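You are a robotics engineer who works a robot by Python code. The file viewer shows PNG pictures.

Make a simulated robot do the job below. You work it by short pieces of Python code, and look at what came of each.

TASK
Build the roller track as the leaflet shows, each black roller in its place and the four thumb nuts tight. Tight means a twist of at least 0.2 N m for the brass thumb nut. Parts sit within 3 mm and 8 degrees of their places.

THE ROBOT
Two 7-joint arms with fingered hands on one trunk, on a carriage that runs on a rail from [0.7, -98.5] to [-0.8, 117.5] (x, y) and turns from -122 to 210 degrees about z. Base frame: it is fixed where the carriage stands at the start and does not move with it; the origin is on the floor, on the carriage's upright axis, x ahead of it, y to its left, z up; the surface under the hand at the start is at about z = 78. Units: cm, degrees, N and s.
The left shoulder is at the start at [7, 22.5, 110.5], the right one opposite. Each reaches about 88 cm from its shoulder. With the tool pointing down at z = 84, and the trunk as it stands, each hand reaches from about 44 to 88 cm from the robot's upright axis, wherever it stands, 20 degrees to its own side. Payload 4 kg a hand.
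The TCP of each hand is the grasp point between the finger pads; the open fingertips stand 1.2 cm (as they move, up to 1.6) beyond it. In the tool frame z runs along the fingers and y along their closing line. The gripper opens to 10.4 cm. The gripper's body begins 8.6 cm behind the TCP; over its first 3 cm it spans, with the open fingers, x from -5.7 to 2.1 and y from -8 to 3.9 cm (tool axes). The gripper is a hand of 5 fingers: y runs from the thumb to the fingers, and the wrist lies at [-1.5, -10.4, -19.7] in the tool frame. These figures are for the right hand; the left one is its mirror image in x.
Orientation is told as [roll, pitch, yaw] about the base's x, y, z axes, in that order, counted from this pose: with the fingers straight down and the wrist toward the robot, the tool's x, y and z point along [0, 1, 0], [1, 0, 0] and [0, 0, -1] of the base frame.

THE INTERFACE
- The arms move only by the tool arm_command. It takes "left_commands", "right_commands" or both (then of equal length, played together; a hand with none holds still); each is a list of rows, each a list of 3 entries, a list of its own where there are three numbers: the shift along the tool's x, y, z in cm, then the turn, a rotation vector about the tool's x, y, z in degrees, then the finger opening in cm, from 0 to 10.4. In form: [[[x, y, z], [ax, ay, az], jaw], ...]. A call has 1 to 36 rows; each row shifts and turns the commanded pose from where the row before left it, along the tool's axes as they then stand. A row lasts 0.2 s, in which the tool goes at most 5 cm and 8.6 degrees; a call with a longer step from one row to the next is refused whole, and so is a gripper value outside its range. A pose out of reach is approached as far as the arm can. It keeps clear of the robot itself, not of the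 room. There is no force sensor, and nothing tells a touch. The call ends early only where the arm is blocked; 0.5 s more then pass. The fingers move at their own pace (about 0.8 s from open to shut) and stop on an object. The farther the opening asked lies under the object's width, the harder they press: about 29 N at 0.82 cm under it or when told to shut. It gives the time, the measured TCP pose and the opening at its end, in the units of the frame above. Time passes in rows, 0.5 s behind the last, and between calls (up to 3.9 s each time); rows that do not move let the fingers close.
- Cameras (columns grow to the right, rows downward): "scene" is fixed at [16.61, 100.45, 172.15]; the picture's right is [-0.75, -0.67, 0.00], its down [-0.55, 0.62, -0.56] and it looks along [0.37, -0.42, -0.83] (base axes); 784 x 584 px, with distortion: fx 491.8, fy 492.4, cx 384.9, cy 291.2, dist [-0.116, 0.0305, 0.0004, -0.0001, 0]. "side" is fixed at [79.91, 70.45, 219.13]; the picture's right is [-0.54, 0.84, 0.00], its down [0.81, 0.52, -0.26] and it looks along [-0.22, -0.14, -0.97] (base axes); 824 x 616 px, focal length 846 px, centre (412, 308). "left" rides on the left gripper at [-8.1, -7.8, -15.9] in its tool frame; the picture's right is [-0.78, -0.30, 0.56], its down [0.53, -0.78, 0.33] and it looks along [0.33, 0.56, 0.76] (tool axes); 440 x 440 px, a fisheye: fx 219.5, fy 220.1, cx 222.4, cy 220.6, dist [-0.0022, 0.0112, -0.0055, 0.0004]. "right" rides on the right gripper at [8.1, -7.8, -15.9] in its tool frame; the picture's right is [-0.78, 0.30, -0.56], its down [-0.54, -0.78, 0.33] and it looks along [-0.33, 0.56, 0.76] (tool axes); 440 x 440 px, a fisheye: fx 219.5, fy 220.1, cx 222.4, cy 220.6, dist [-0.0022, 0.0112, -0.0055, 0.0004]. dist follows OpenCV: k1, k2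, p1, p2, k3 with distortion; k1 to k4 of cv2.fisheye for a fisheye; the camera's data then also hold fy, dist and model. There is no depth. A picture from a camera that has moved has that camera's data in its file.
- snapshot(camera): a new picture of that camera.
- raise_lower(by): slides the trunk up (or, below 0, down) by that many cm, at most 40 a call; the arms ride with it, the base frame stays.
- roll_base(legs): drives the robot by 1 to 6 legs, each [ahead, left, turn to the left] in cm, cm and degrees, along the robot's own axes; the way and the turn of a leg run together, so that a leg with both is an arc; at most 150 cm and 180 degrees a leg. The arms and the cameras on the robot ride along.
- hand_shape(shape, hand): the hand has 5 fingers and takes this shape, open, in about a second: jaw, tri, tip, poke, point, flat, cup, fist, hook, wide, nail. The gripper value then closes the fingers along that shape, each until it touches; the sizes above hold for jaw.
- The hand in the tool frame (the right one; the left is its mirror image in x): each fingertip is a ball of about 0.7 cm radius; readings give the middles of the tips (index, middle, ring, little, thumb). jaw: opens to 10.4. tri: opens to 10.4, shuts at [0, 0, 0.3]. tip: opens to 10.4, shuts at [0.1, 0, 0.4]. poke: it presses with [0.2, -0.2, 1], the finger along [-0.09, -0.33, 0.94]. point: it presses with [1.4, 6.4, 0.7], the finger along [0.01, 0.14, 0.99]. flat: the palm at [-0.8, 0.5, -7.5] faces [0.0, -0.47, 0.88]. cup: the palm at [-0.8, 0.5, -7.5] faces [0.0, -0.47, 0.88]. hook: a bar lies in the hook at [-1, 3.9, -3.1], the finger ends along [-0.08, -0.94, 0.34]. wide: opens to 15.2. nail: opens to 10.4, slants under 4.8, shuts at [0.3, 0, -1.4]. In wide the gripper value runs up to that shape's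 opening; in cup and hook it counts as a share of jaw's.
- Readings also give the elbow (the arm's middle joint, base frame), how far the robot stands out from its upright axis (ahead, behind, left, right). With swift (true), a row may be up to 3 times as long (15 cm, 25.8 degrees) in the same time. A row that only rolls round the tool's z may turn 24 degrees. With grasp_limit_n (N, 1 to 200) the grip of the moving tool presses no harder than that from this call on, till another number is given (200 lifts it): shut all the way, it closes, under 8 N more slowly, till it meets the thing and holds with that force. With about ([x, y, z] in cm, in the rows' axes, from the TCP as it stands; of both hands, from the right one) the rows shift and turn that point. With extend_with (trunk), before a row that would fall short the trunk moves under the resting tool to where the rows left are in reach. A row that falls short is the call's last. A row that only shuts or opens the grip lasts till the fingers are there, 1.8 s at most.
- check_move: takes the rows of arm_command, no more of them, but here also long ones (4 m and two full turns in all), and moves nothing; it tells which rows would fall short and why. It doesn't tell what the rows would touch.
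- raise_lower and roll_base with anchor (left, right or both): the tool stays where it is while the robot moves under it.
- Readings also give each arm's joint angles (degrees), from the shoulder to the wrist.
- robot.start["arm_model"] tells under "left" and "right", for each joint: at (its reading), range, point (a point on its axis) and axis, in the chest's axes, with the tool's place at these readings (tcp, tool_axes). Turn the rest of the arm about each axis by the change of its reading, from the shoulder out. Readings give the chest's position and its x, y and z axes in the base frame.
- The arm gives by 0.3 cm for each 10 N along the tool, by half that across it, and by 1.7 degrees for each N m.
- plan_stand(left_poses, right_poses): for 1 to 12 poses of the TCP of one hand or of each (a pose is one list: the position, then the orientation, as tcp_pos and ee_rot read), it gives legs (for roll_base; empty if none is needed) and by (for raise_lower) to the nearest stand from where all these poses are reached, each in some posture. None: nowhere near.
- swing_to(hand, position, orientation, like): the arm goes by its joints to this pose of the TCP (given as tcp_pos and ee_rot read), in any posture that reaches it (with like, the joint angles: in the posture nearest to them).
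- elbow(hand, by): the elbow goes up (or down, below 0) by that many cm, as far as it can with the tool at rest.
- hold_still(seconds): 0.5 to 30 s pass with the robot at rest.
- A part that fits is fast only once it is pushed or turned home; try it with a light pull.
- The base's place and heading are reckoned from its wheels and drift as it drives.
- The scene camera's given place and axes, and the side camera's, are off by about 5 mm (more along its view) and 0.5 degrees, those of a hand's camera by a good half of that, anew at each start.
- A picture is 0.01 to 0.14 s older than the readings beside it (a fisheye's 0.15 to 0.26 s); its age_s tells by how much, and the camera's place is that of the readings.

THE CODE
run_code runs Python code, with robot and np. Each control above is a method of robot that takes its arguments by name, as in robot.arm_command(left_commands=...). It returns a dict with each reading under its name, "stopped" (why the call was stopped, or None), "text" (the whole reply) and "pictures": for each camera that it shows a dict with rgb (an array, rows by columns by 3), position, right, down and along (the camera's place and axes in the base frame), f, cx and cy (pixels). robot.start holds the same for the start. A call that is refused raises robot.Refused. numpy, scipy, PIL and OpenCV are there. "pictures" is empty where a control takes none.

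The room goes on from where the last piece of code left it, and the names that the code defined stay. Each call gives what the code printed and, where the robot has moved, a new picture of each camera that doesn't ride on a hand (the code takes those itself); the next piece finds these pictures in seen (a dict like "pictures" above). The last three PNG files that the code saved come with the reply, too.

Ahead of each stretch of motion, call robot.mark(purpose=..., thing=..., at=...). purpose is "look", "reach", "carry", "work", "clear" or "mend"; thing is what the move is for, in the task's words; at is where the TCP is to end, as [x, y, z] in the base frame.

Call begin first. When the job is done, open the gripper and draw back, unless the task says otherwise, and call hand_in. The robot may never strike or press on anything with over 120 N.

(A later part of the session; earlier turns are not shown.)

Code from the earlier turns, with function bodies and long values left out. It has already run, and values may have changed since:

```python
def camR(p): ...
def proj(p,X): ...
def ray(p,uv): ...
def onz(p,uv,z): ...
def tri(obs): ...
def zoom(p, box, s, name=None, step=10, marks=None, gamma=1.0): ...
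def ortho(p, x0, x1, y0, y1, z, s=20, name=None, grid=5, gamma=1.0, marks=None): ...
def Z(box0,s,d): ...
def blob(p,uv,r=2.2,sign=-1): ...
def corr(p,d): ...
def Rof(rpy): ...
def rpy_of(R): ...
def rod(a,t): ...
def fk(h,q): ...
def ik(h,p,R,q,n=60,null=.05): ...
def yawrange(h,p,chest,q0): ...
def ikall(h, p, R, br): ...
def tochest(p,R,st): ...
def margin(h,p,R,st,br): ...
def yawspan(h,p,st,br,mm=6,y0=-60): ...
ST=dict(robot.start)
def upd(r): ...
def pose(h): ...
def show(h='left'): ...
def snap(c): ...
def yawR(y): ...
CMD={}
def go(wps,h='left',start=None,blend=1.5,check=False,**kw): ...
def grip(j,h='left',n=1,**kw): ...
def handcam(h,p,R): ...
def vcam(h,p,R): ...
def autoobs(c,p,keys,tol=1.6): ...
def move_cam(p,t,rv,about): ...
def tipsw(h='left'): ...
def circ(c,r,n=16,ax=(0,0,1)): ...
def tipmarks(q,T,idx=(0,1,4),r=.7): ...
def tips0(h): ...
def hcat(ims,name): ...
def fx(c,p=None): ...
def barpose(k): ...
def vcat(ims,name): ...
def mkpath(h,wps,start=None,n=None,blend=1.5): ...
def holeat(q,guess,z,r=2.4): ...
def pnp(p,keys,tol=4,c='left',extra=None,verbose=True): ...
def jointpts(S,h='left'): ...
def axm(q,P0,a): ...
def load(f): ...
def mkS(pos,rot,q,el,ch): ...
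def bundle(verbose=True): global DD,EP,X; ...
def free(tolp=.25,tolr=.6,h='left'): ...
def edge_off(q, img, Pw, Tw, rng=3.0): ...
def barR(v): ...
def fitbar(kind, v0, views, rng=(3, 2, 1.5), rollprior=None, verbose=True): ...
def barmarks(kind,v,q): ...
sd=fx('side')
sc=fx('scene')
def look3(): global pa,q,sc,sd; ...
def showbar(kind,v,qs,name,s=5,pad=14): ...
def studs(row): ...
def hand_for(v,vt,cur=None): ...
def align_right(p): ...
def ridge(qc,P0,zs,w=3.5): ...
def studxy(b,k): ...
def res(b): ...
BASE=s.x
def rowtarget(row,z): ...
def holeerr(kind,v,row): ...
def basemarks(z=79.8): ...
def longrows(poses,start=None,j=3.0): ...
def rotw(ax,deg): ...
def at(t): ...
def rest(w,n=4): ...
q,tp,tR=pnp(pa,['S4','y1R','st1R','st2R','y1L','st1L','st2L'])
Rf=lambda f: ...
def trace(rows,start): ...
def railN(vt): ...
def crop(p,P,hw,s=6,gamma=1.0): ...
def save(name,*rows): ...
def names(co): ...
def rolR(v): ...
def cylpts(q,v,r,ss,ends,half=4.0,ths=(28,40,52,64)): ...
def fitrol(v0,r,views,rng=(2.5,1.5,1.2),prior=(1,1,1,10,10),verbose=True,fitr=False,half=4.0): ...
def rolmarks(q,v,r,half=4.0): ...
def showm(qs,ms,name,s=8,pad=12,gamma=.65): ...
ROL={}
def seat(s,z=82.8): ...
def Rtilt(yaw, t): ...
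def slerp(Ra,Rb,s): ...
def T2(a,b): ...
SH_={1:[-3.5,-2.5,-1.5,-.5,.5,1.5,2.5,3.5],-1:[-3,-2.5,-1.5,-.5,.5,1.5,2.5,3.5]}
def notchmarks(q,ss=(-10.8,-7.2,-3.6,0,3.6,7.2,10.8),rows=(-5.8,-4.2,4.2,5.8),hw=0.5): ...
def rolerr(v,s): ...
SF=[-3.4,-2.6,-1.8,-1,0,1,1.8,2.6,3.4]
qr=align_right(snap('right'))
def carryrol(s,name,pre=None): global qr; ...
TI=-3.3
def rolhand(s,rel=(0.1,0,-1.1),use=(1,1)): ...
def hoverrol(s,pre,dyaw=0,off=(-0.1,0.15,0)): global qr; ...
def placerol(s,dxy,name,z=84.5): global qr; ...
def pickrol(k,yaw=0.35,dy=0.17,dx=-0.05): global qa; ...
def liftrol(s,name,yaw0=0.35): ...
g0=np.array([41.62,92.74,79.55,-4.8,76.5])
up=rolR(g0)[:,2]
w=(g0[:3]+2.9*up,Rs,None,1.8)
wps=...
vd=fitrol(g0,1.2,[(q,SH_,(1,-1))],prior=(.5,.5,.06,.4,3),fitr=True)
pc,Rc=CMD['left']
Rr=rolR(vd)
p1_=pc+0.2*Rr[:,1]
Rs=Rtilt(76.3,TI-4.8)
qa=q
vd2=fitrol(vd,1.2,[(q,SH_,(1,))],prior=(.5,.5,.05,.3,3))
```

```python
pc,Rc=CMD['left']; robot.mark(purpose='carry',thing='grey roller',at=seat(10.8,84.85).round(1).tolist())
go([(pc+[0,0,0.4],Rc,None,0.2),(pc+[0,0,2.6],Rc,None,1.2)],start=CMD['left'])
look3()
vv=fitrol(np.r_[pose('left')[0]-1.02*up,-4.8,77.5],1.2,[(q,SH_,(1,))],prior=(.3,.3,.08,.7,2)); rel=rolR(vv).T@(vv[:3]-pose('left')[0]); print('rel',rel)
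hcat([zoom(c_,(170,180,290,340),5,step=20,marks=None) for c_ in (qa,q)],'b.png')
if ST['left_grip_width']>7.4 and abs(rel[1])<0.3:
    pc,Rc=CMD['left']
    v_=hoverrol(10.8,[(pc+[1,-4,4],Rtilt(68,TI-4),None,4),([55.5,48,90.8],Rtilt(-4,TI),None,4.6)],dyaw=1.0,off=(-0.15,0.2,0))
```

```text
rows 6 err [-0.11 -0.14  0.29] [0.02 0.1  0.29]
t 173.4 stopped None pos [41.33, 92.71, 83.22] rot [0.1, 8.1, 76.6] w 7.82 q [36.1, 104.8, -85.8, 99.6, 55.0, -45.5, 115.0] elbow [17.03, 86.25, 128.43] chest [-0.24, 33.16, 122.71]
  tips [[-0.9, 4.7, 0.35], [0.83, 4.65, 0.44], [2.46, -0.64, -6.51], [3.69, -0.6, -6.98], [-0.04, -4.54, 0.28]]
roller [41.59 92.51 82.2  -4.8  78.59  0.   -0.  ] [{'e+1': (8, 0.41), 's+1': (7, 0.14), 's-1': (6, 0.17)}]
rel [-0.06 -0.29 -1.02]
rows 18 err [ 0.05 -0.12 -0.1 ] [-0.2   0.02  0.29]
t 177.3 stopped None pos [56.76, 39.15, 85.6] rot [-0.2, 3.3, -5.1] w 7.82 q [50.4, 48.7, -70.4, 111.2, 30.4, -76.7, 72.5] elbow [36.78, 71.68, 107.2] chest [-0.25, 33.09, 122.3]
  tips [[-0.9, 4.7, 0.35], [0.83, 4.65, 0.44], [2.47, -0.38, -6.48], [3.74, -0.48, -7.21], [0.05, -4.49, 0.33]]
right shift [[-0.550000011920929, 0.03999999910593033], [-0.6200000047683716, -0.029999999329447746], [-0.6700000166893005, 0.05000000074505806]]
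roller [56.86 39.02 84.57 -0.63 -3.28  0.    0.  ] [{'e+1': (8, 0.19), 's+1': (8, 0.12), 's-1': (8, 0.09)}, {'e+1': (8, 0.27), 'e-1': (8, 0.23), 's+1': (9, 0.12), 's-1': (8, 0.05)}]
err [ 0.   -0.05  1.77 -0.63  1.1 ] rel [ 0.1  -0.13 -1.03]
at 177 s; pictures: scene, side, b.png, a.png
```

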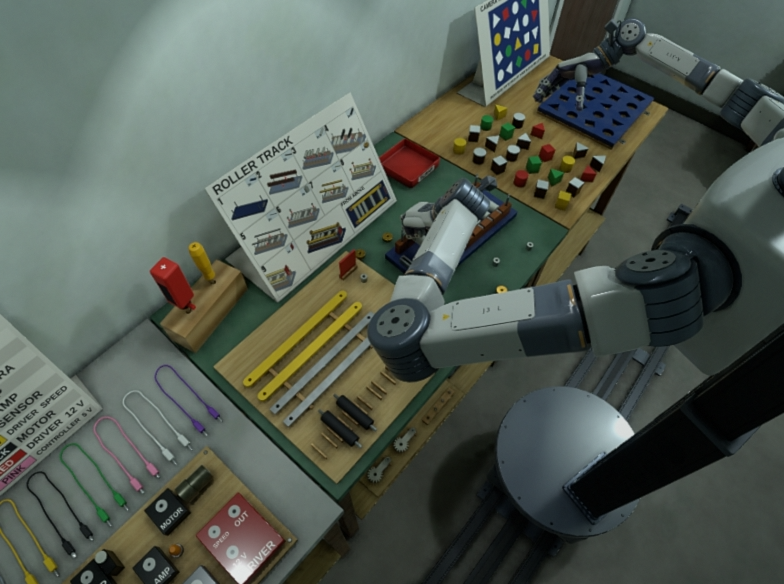

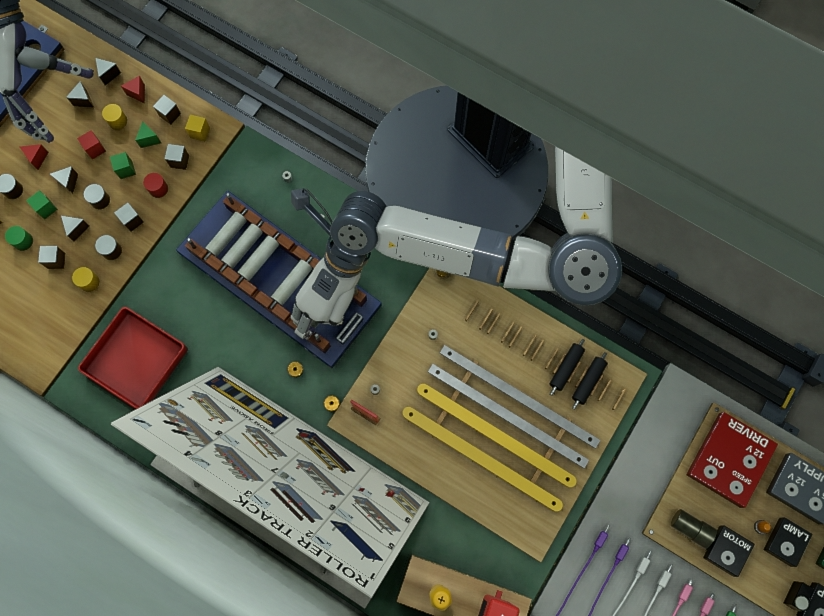

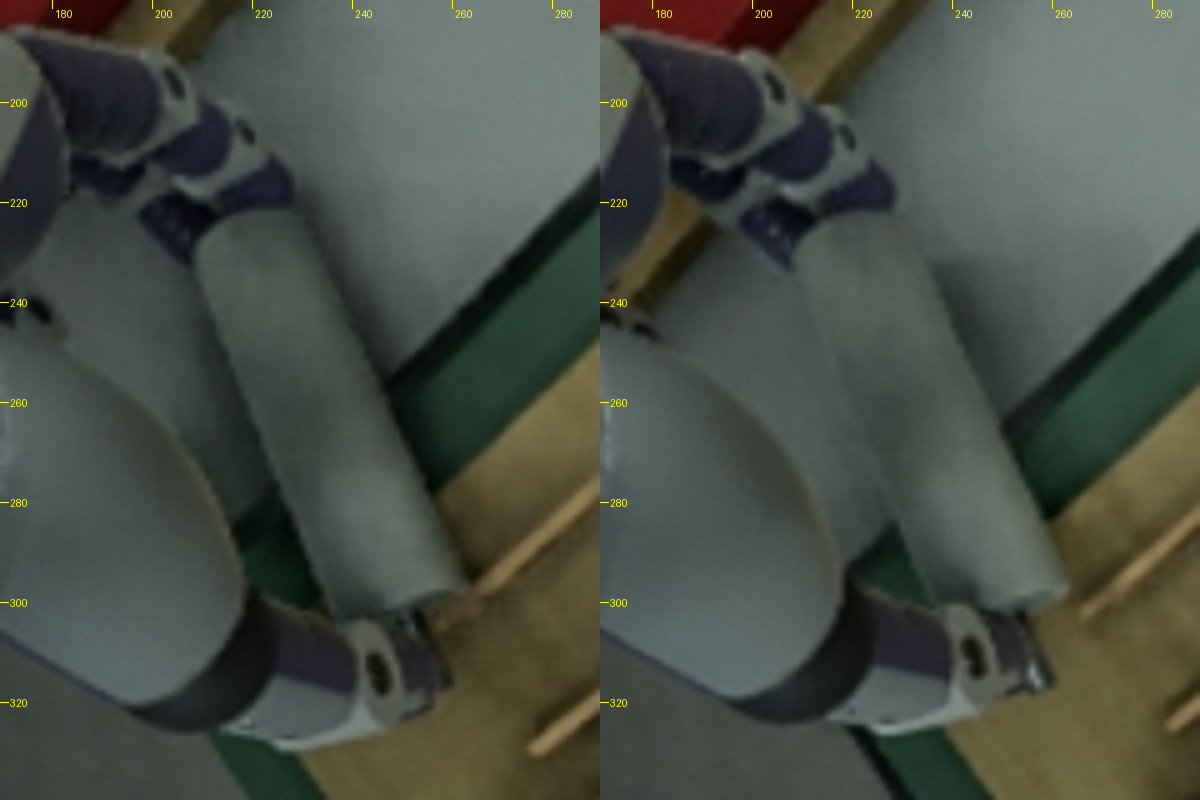

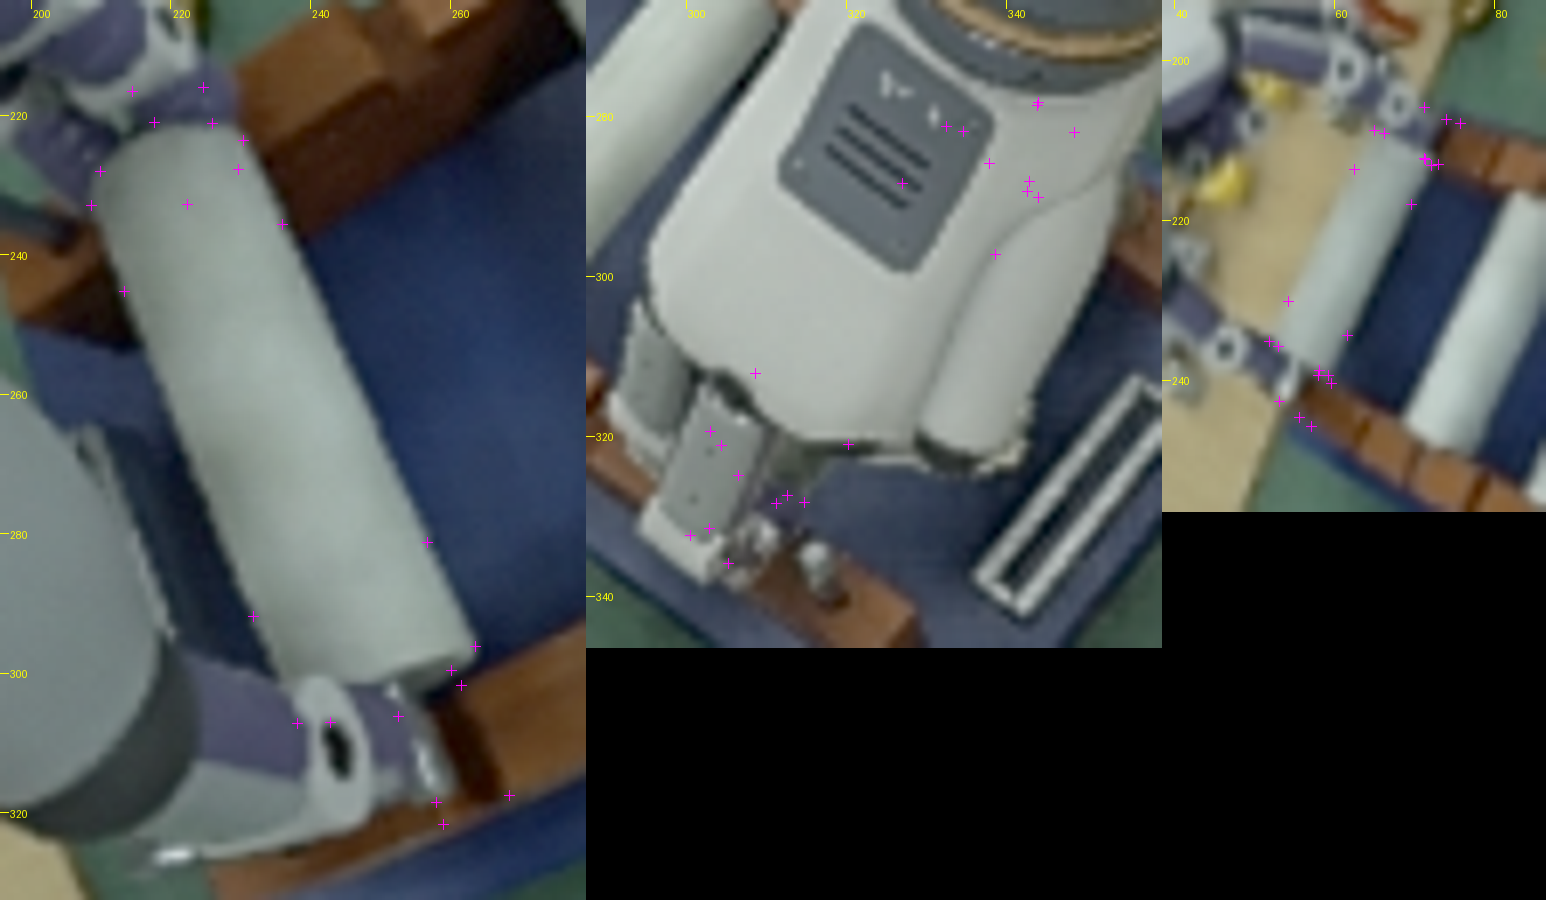

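```python
def placerol(s,dxy,name,z=84.75,dyaw=0):
    global qr
    pc,Rc=CMD['left']; Rc=rotw([0,0,1],dyaw)@Rc; pc=pc+[dxy[0],dxy[1],0]; pd=pc.copy(); pd[2]=z
    go([(pc+[0,0,-0.3],Rc,None,0.6),(pd,Rc,None,0.5)],start=CMD['left'])
    robot.mark(purpose='clear',thing=name,at=(pd+[0,0,3]).round(1).tolist())
    grip(8.9)
    look3(); qr=align_right(snap('right'))
    vs_=np.r_[seat(s),0,BASE[2]]
    v_=fitrol(vs_,1.2,[(q,SH_,(1,)),(qr,SF,(1,-1))],prior=(.3,.3,.3,2,2)); print(rolerr(v_,s))
    showm([q,sd,qr],[np.vstack([rolmarks(c_,vs_,1.2),notchmarks(c_,(s,))]) for c_ in (q,sd,qr)],'a.png',s=8)
placerol(10.8,(0.0,0.05),'grey roller',z=84.8,dyaw=-0.9)
```

```text
rows 4 err [ 0.15 -0.1   0.11] [-0.01 -0.1   0.18]
t 178.3 stopped None pos [56.86, 39.22, 84.91] rot [0.0, 3.2, -6.1] w 7.82 q [49.8, 48.8, -70.7, 110.5, 29.9, -75.1, 71.7] elbow [36.4, 71.82, 107.51] chest [-0.26, 33.09, 122.31]
  tips [[-0.9, 4.7, 0.35], [0.83, 4.65, 0.44], [2.47, -0.38, -6.48], [3.74, -0.48, -7.21], [0.05, -4.49, 0.33]]
t 179.3 stopped None pos [56.83, 39.23, 84.93] rot [-0.1, 3.1, -6.1] w 8.8 q [49.7, 48.8, -70.7, 110.6, 29.9, -75.1, 71.8] elbow [36.4, 71.82, 107.51] chest [-0.27, 33.09, 122.31]
  tips [[-0.85, 5.13, 0.46], [0.91, 5.14, 0.39], [2.47, -0.38, -6.48], [3.74, -0.48, -7.21], [0.1, -5.06, 0.33]]
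right shift [[-0.3100000023841858, -0.05000000074505806], [-0.5400000214576721, -0.07999999821186066], [-0.6100000143051147, 0.009999999776482582]]
roller [56.81 39.13 82.82  0.42 -4.2   0.    0.  ] [{'e+1': (8, 0.14), 's+1': (8, 0.13), 's-1': (8, 0.14)}, {'e+1': (8, 0.22), 'e-1': (7, 0.4), 's+1': (9, 0.01), 's-1': (9, 0.18)}]
[-0.05  0.05  0.02  0.42  0.18]
at 180 s; pictures: scene, side, a.png
```

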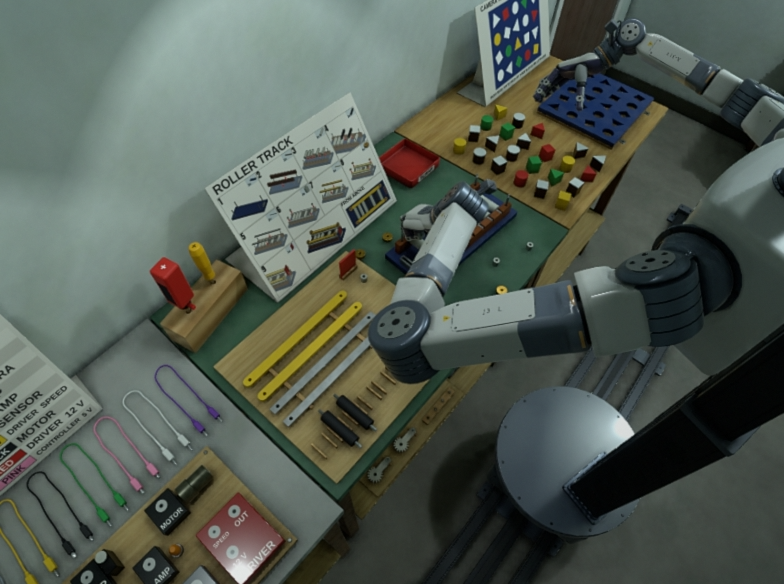

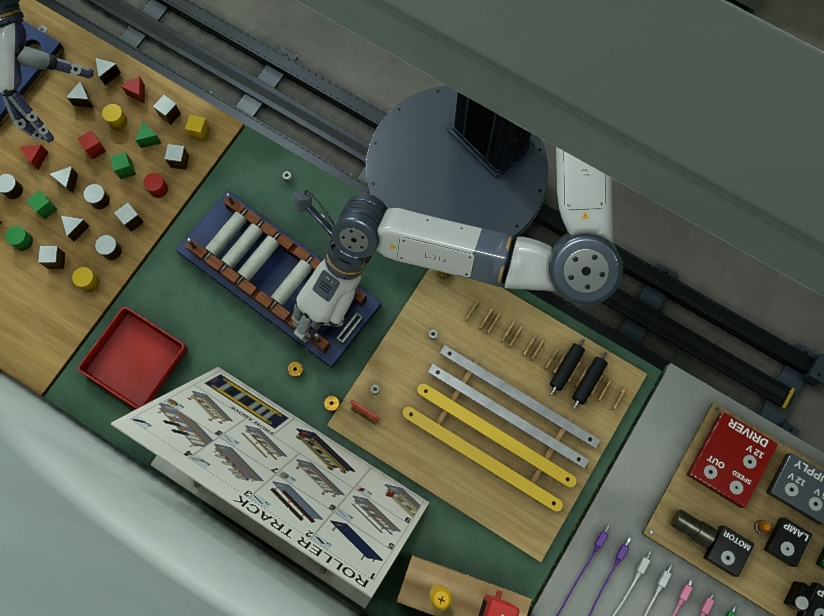

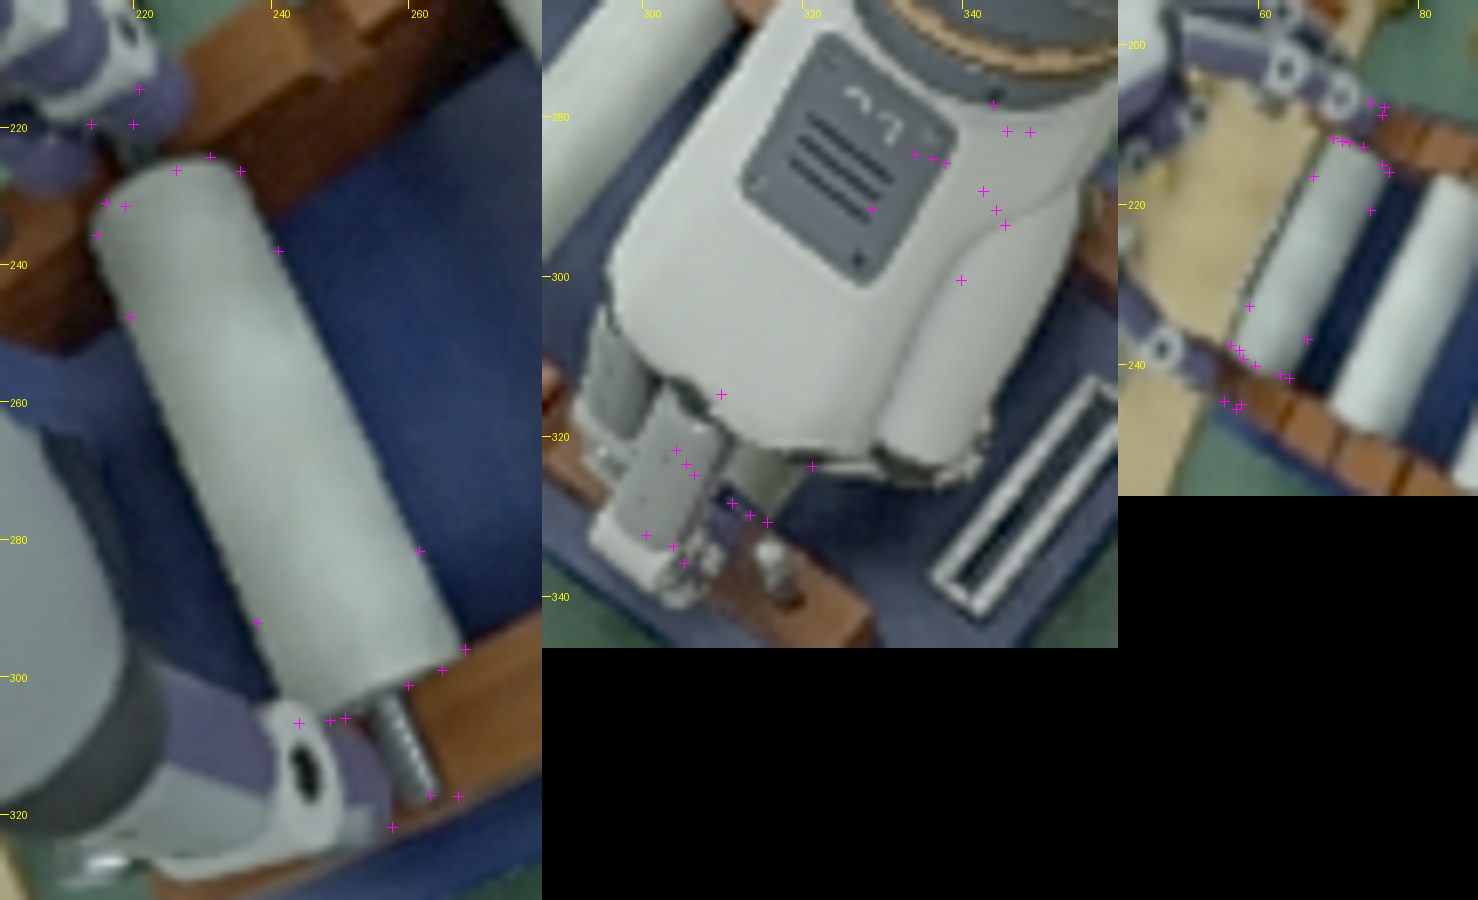

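```python
print(robot.check_move(left_commands=longrows([([56.8,39.2,90],Rtilt(0,TI)),([47,65,88],Rtilt(0,TI)),([43,78.3,85],Rtilt(0,TI)),([43,78.3,80.6],Rtilt(0,TI)),([43,82.6,85],Rtilt(0,TI)),([43,82.6,80.6],Rtilt(0,TI))],j=8.9))['text'])
def pickrol(k,yaw=0.35,dy=0.17,dx=-0.05):
    global qa
    name='black roller' if k[0]=='b' else 'grey roller'
    pc,Rc=CMD['left']; r=ROL[k]; pg=np.array([r[0]+dx,r[1]+dy,80.58]); Rl=Rtilt(yaw,TI)
    robot.mark(purpose='reach',thing=name,at=pg.round(1).tolist())
    s0=(pc-seat(0))[1]
    wps=[(pc+[0,0,2.0],Rc,None,2.0),(seat(min(s0+4,10),89.8),Rc,None,4),([52.5,max(47,pc[1]+10),90],Rl,None,4.7),(pg+[0,-0.5,5],Rl,None,4.5),(pg+[0,0,2.4],Rl,None,1.4),(pg,Rl,None,0.8)]
    if s0>6: wps[:2]=[(pc+[0,0,2.0],Rc,None,2.0),(pc+[0,0,5.6],Rc,None,2.6)]
    go(wps,start=CMD['left'])
    grip(0,grasp_limit_n=12); print(tipsw()[[0,1,4]].round(2))
    look3(); qa=q
    vd=fitrol(r,1.2,[(q,SH_,(1,))],prior=(.5,.5,.05,.3,3)); print('rel',vd[:3]-pose('left')[0])
    zoom(q,(150,170,330,350),4,'b.png',step=50,gamma=.7,marks=np.vstack([rolmarks(q,vd,1.2)]+[proj(q,tipsw()[[0,1,4]])]))
    return vd
vd=pickrol('b1',dy=0.13)
```

```text
every row is in reach
left fingertips at the last pose, as now bent (base frame): [[48.1, 81.7, 80.0], [48.3, 83.5, 80.0], [43.0, 85.1, 87.2], [42.9, 86.3, 87.8], [37.9, 82.7, 80.7]]
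rows 18 err [ 0.09 -0.13  0.16] [ 0.2  -0.3   0.04]
t 183.4 stopped None pos [43.06, 78.24, 80.74] rot [0.2, 3.0, 0.4] w 8.98 q [46.3, 104.4, -100.8, 111.7, 8.6, -16.5, 91.4] elbow [16.12, 86.46, 126.82] chest [-0.3, 33.14, 122.55]
  tips [[-0.89, 5.22, 0.43], [0.88, 5.1, 0.33], [2.53, -0.71, -5.55], [3.61, -0.95, -6.18], [-0.07, -5.28, 0.27]]
t 184.1 stopped None pos [43.04, 78.09, 80.6] rot [0.1, 3.1, 0.4] w 7.91 q [46.0, 104.4, -100.6, 111.7, 8.8, -16.5, 91.2] elbow [16.18, 86.36, 126.79] chest [-0.27, 33.17, 122.54]
  tips [[-0.92, 4.56, 0.44], [0.87, 4.49, 0.43], [2.53, -0.71, -5.55], [3.61, -0.95, -6.18], [0.02, -5.07, 0.21]]
[[47.58 77.2  79.91]
 [47.49 78.99 79.93]
 [37.97 78.07 80.66]]
roller [43.34 78.46 79.37 -0.01  0.63 -0.    0.  ] [{'e+1': (6, 0.13), 's+1': (8, 0.13), 's-1': (6, 0.07)}]
rel [ 0.3   0.37 -1.23]
at 184 s; pictures: scene, side, b.png
```

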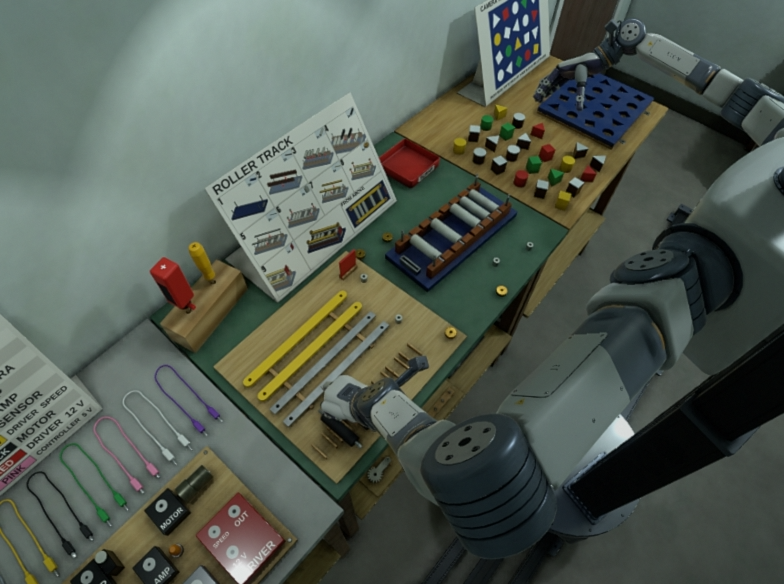

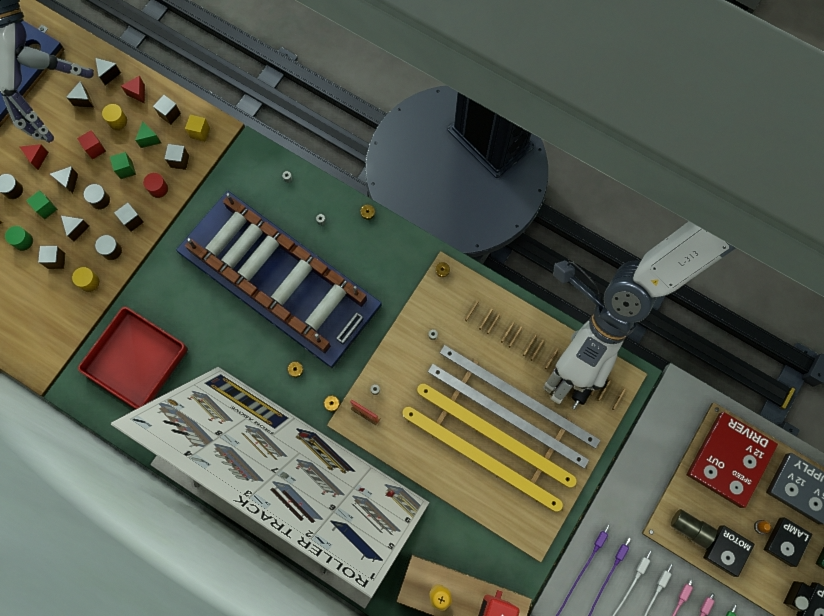

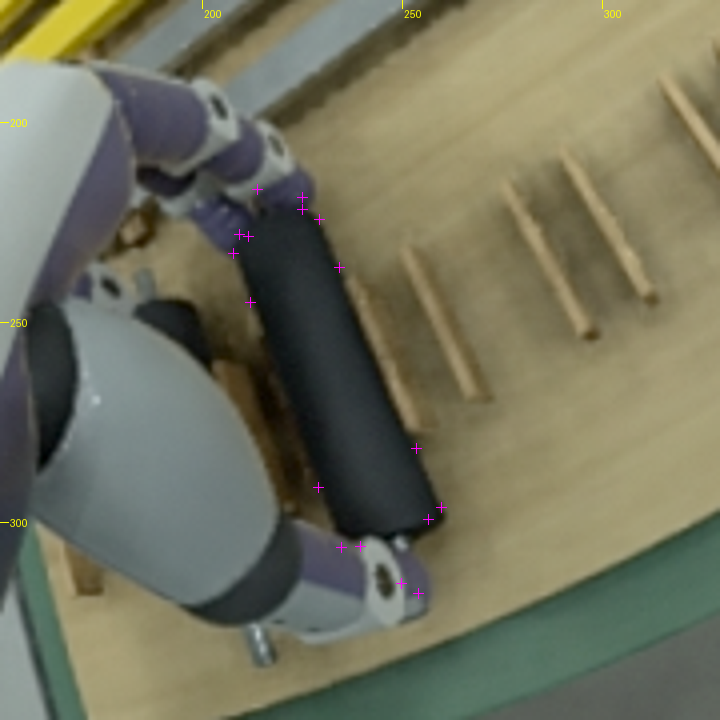

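```python
fitrol(np.r_[43.05,78.24,79.68,0,.4],1.1,[(q,SH_,(1,))],prior=(.5,.5,.03,.3,3),fitr=True)
pc,Rc=CMD['left']; robot.mark(purpose='carry',thing='black roller',at=seat(0,84.85).round(1).tolist())
go([(pc+[0,0,0.4],Rc,None,0.15),(pc+[0,0,2.4],Rc,None,1.2)],start=CMD['left'])
look3()
vv=fitrol(np.r_[pose('left')[0]+[0.1,0.05,-1.02],0,1],1.1,[(q,SH_,(1,))],prior=(.3,.3,.08,.7,2)); rel=vv[:3]-pose('left')[0]; print('rel',rel)
hcat([zoom(c_,(170,180,290,340),6,step=20,marks=None,gamma=.6) for c_ in (qa,q)],'b.png')
```

```text
roller [43.15 78.32 79.68 -0.01  0.58  0.07  0.  ] [{'e+1': (6, 0.14), 's+1': (8, 0.13), 's-1': (6, 0.08)}]
rows 6 err [ 0.03 -0.27 -0.01] [ 0.3  -0.2   0.03]
t 185.8 stopped None pos [43.0, 78.1, 82.97] rot [0.3, 3.1, 0.4] w 7.87 q [41.3, 107.6, -94.3, 114.4, 14.7, -16.1, 86.6] elbow [15.39, 86.28, 128.55] chest [-0.25, 33.18, 122.54]
  tips [[-0.92, 4.56, 0.44], [0.87, 4.49, 0.43], [2.46, -0.5, -6.51], [3.66, -0.65, -7.0], [-0.05, -4.55, 0.27]]
roller [42.48 77.78 82.89 -0.02  1.    0.   -0.  ] [{'e+1': (8, 0.27), 's+1': (8, 0.09), 's-1': (6, 0.09)}]
rel [-0.52 -0.32 -0.08]
at 186 s; pictures: scene, side, b.png
```

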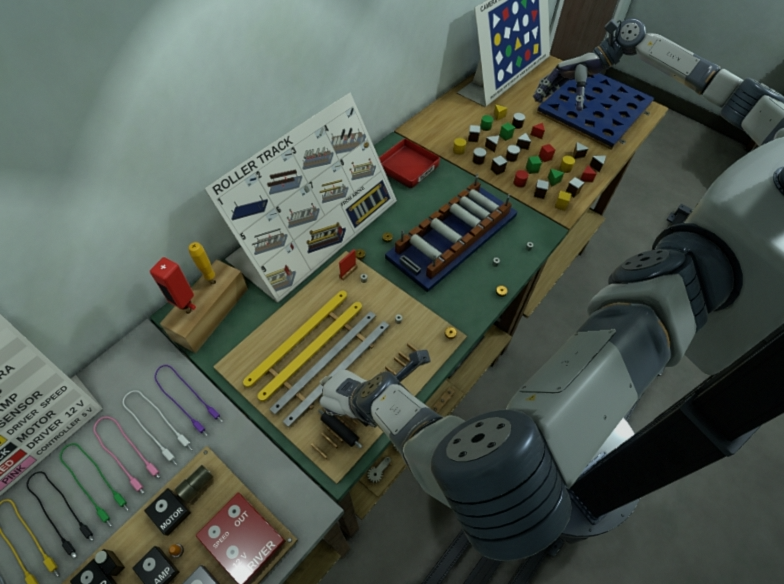

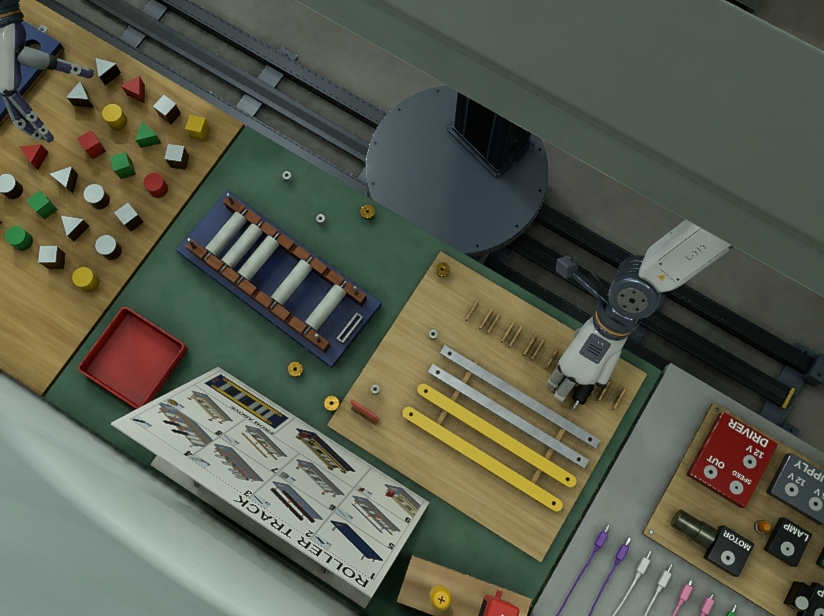

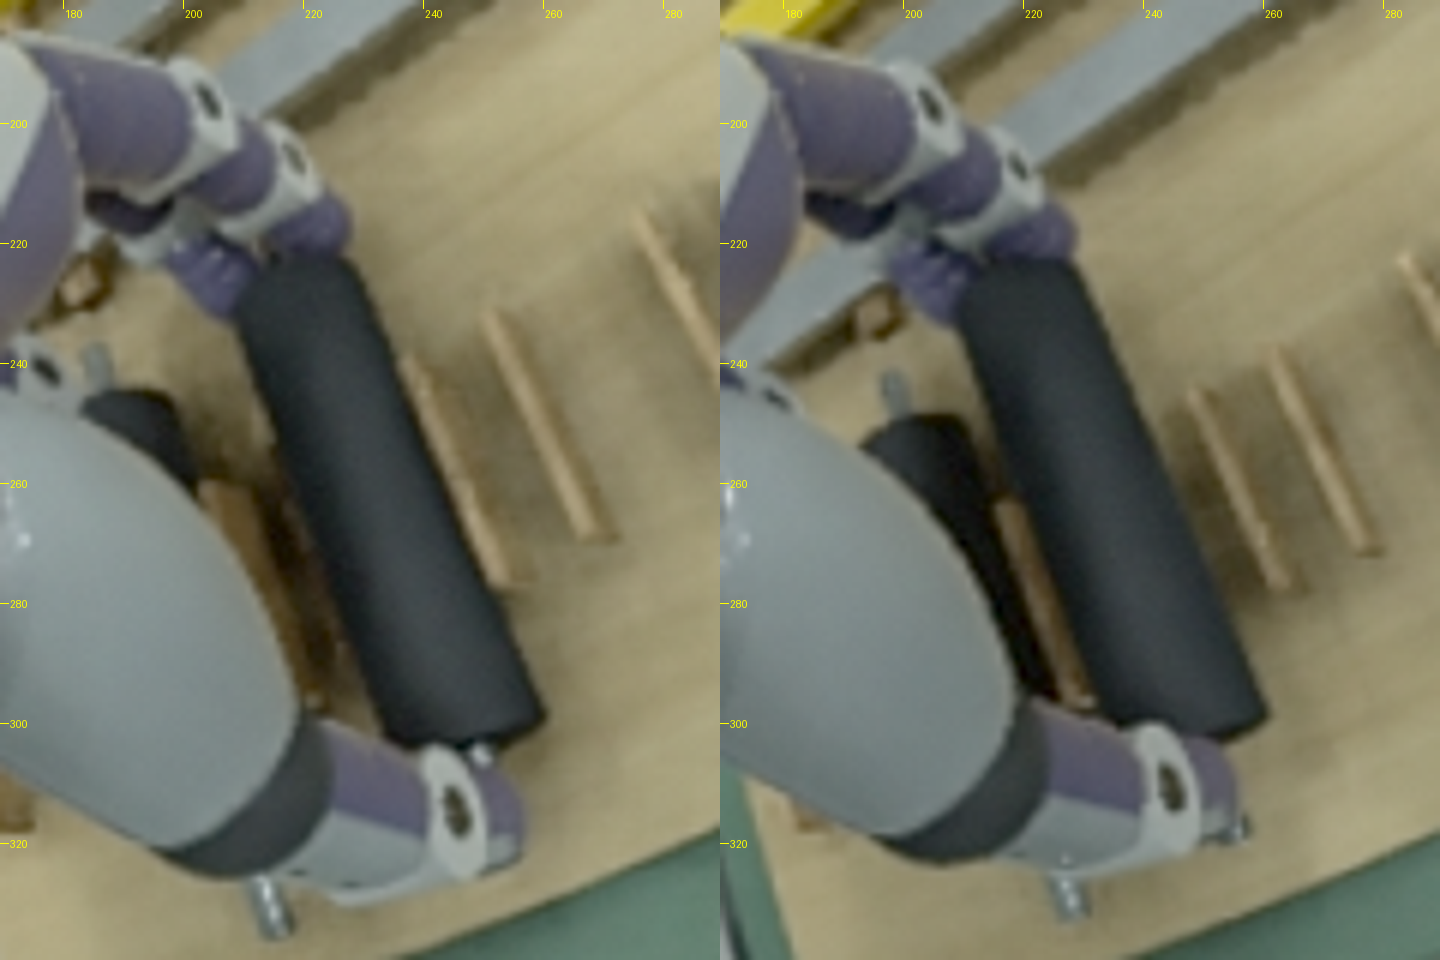

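```python
RR=1.17
def rolhand(s,rel=(0.1,0,-1.02),use=(1,1)):
    vv=np.r_[pose('left')[0]+rel,0,BASE[2]]
    vw=[(q,SH_,(1,)),(qr,SF,(1,-1))]
    v_=fitrol(vv,RR,[a for a,u in zip(vw,use) if u],prior=(.2,.3,.08,.7,1.5),rng=(2.5,1.5,1.2),fitr=True); print('err',rolerr(v_,s),'rel',(v_[:3]-pose('left')[0]).round(2)); return v_
pc,Rc=CMD['left']
v_=hoverrol(0,[(pc+[2,-5,6],Rc,None,4),([54,45,90.8],Rtilt(-4,TI),None,4.6)],dyaw=0.3,off=(-0.12,0.12,0))
```

```text
rows 17 err [ 0.1  -0.06  0.04] [ 0.3  -0.02  0.16]
t 189.6 stopped None pos [56.01, 28.36, 85.74] rot [0.3, 3.3, -4.5] w 7.84 q [50.4, 29.9, -68.5, 102.9, 24.5, -87.3, 73.9] elbow [39.23, 61.5, 103.78] chest [-0.23, 33.01, 122.34]
  tips [[-0.92, 4.56, 0.44], [0.87, 4.49, 0.43], [2.46, -0.5, -6.51], [3.67, -0.52, -7.09], [-0.05, -4.55, 0.27]]
right shift [[-0.38999998569488525, 0.03999999910593033], [-0.6000000238418579, -0.019999999552965164], [-0.699999988079071, 0.12999999523162842]]
roller [56.09 28.57 84.44  0.07 -4.35  0.04  0.17] [{'e+1': (8, 0.25), 's+1': (5, 0.06), 's-1': (8, 0.07)}, {'e+1': (5, 0.01), 'e-1': (5, 0.11), 's-1': (9, 0.07)}]
err [0.04 0.27 1.64 0.07 0.03] rel [ 0.08  0.21 -1.3 ]
at 190 s; pictures: scene, side, a.png
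```

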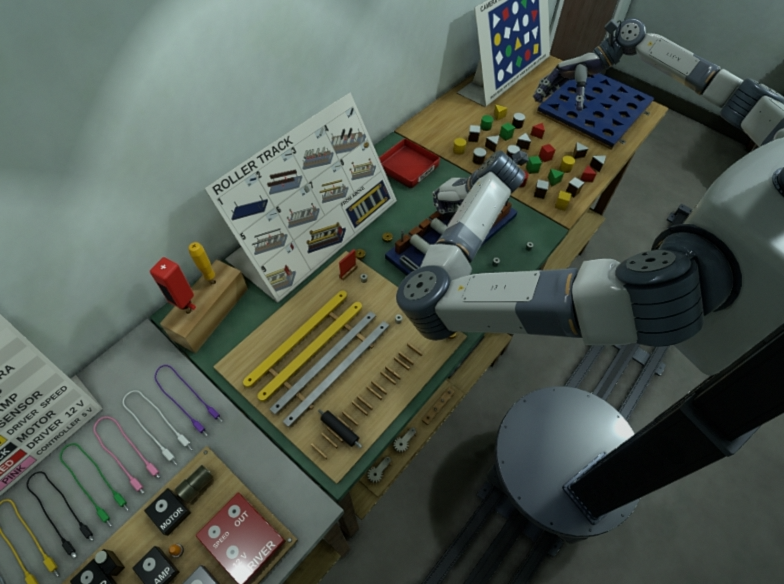

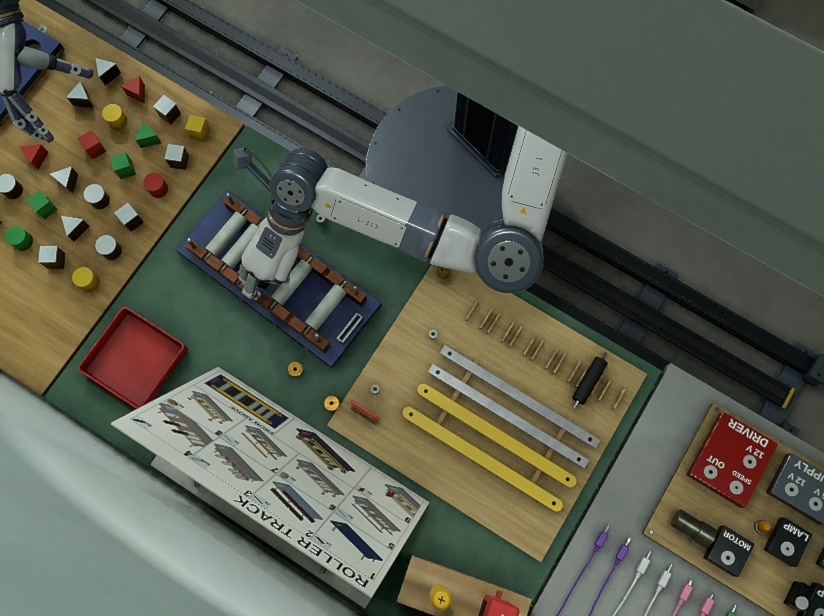

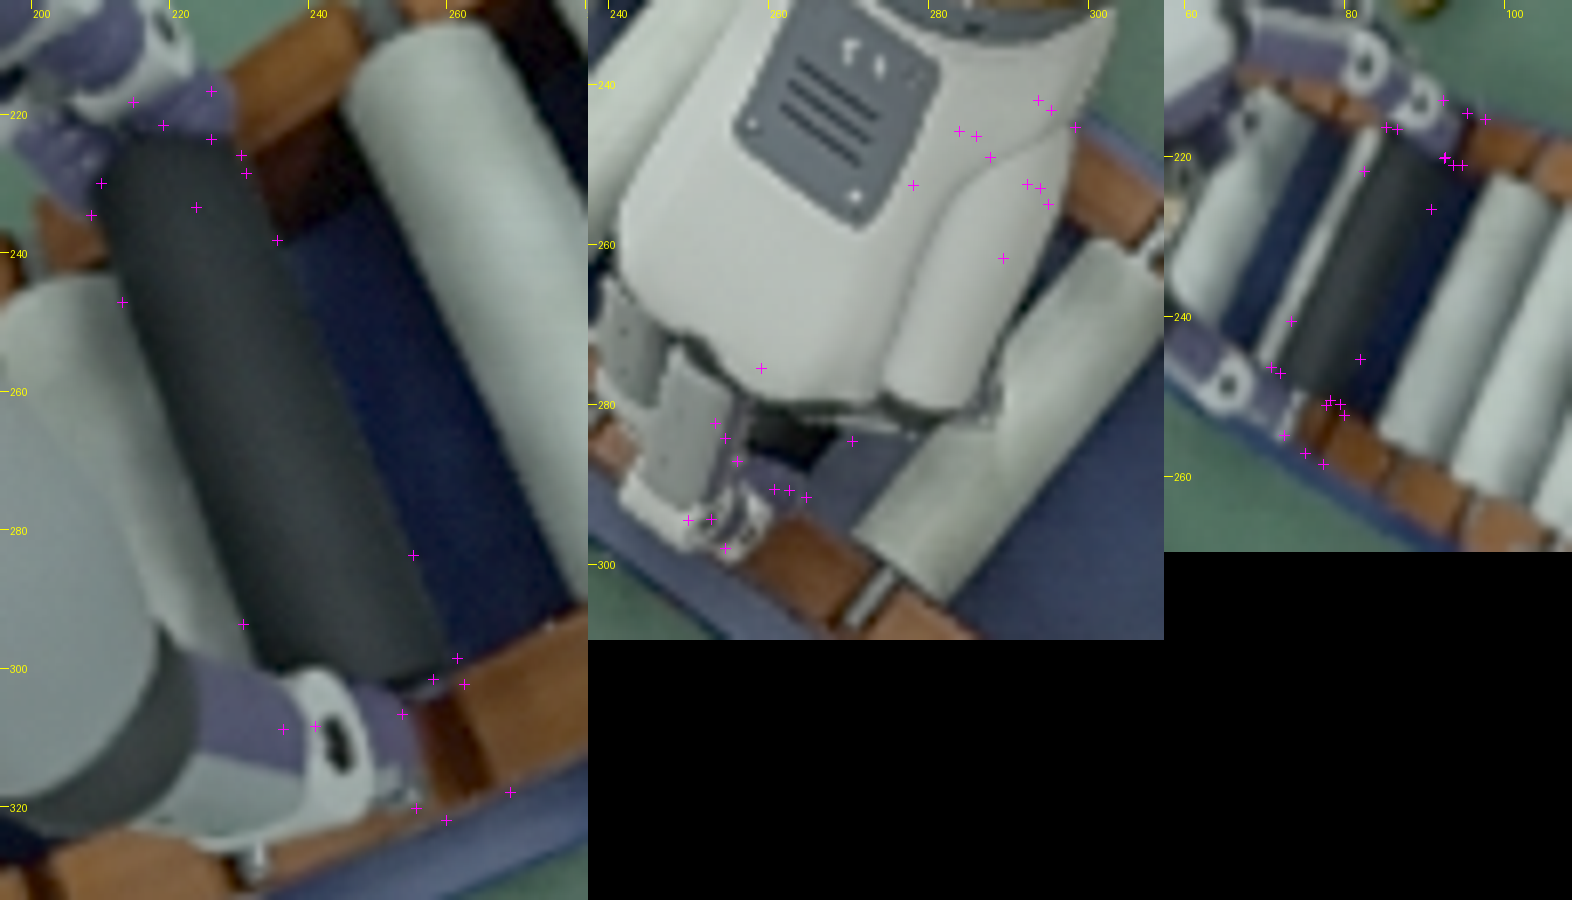

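```python
placerol(0,(-0.02,-0.1),'black roller',z=84.75)
```

```text
rows 4 err [ 0.14 -0.06  0.08] [ 0.29 -0.12  0.16]
t 190.6 stopped None pos [56.03, 28.26, 84.83] rot [0.3, 3.2, -4.5] w 7.83 q [49.7, 29.6, -68.9, 101.9, 23.6, -86.1, 74.0] elbow [39.23, 61.41, 103.14] chest [-0.25, 33.02, 122.34]
  tips [[-0.92, 4.56, 0.44], [0.87, 4.49, 0.43], [2.46, -0.5, -6.51], [3.67, -0.52, -7.09], [-0.05, -4.55, 0.27]]
t 191.8 stopped None pos [56.04, 28.24, 84.83] rot [0.3, 3.2, -4.5] w 8.61 q [49.7, 29.6, -68.9, 102.0, 23.5, -86.2, 74.1] elbow [39.2, 61.54, 103.31] chest [-0.27, 33.01, 122.34]
  tips [[-0.9, 5.04, 0.48], [0.9, 5.08, 0.41], [2.46, -0.5, -6.51], [3.67, -0.52, -7.09], [0.12, -5.15, 0.32]]
right shift [[-0.36000001430511475, -0.05000000074505806], [-0.5, -0.10000000149011612], [-0.5899999737739563, -0.009999999776482582]]
roller [56.12 28.32 82.95  1.54 -5.09 -0.    0.  ] [{'e+1': (4, 0.26), 's+1': (2, 0.29), 's-1': (4, 0.05)}, {'e+1': (3, 0.36), 'e-1': (6, 0.85), 's+1': (9, 0.08), 's-1': (8, 0.31)}]
[ 0.09  0.03  0.15  1.54 -0.7 ]
at 192 s; pictures: scene, side, a.png
```

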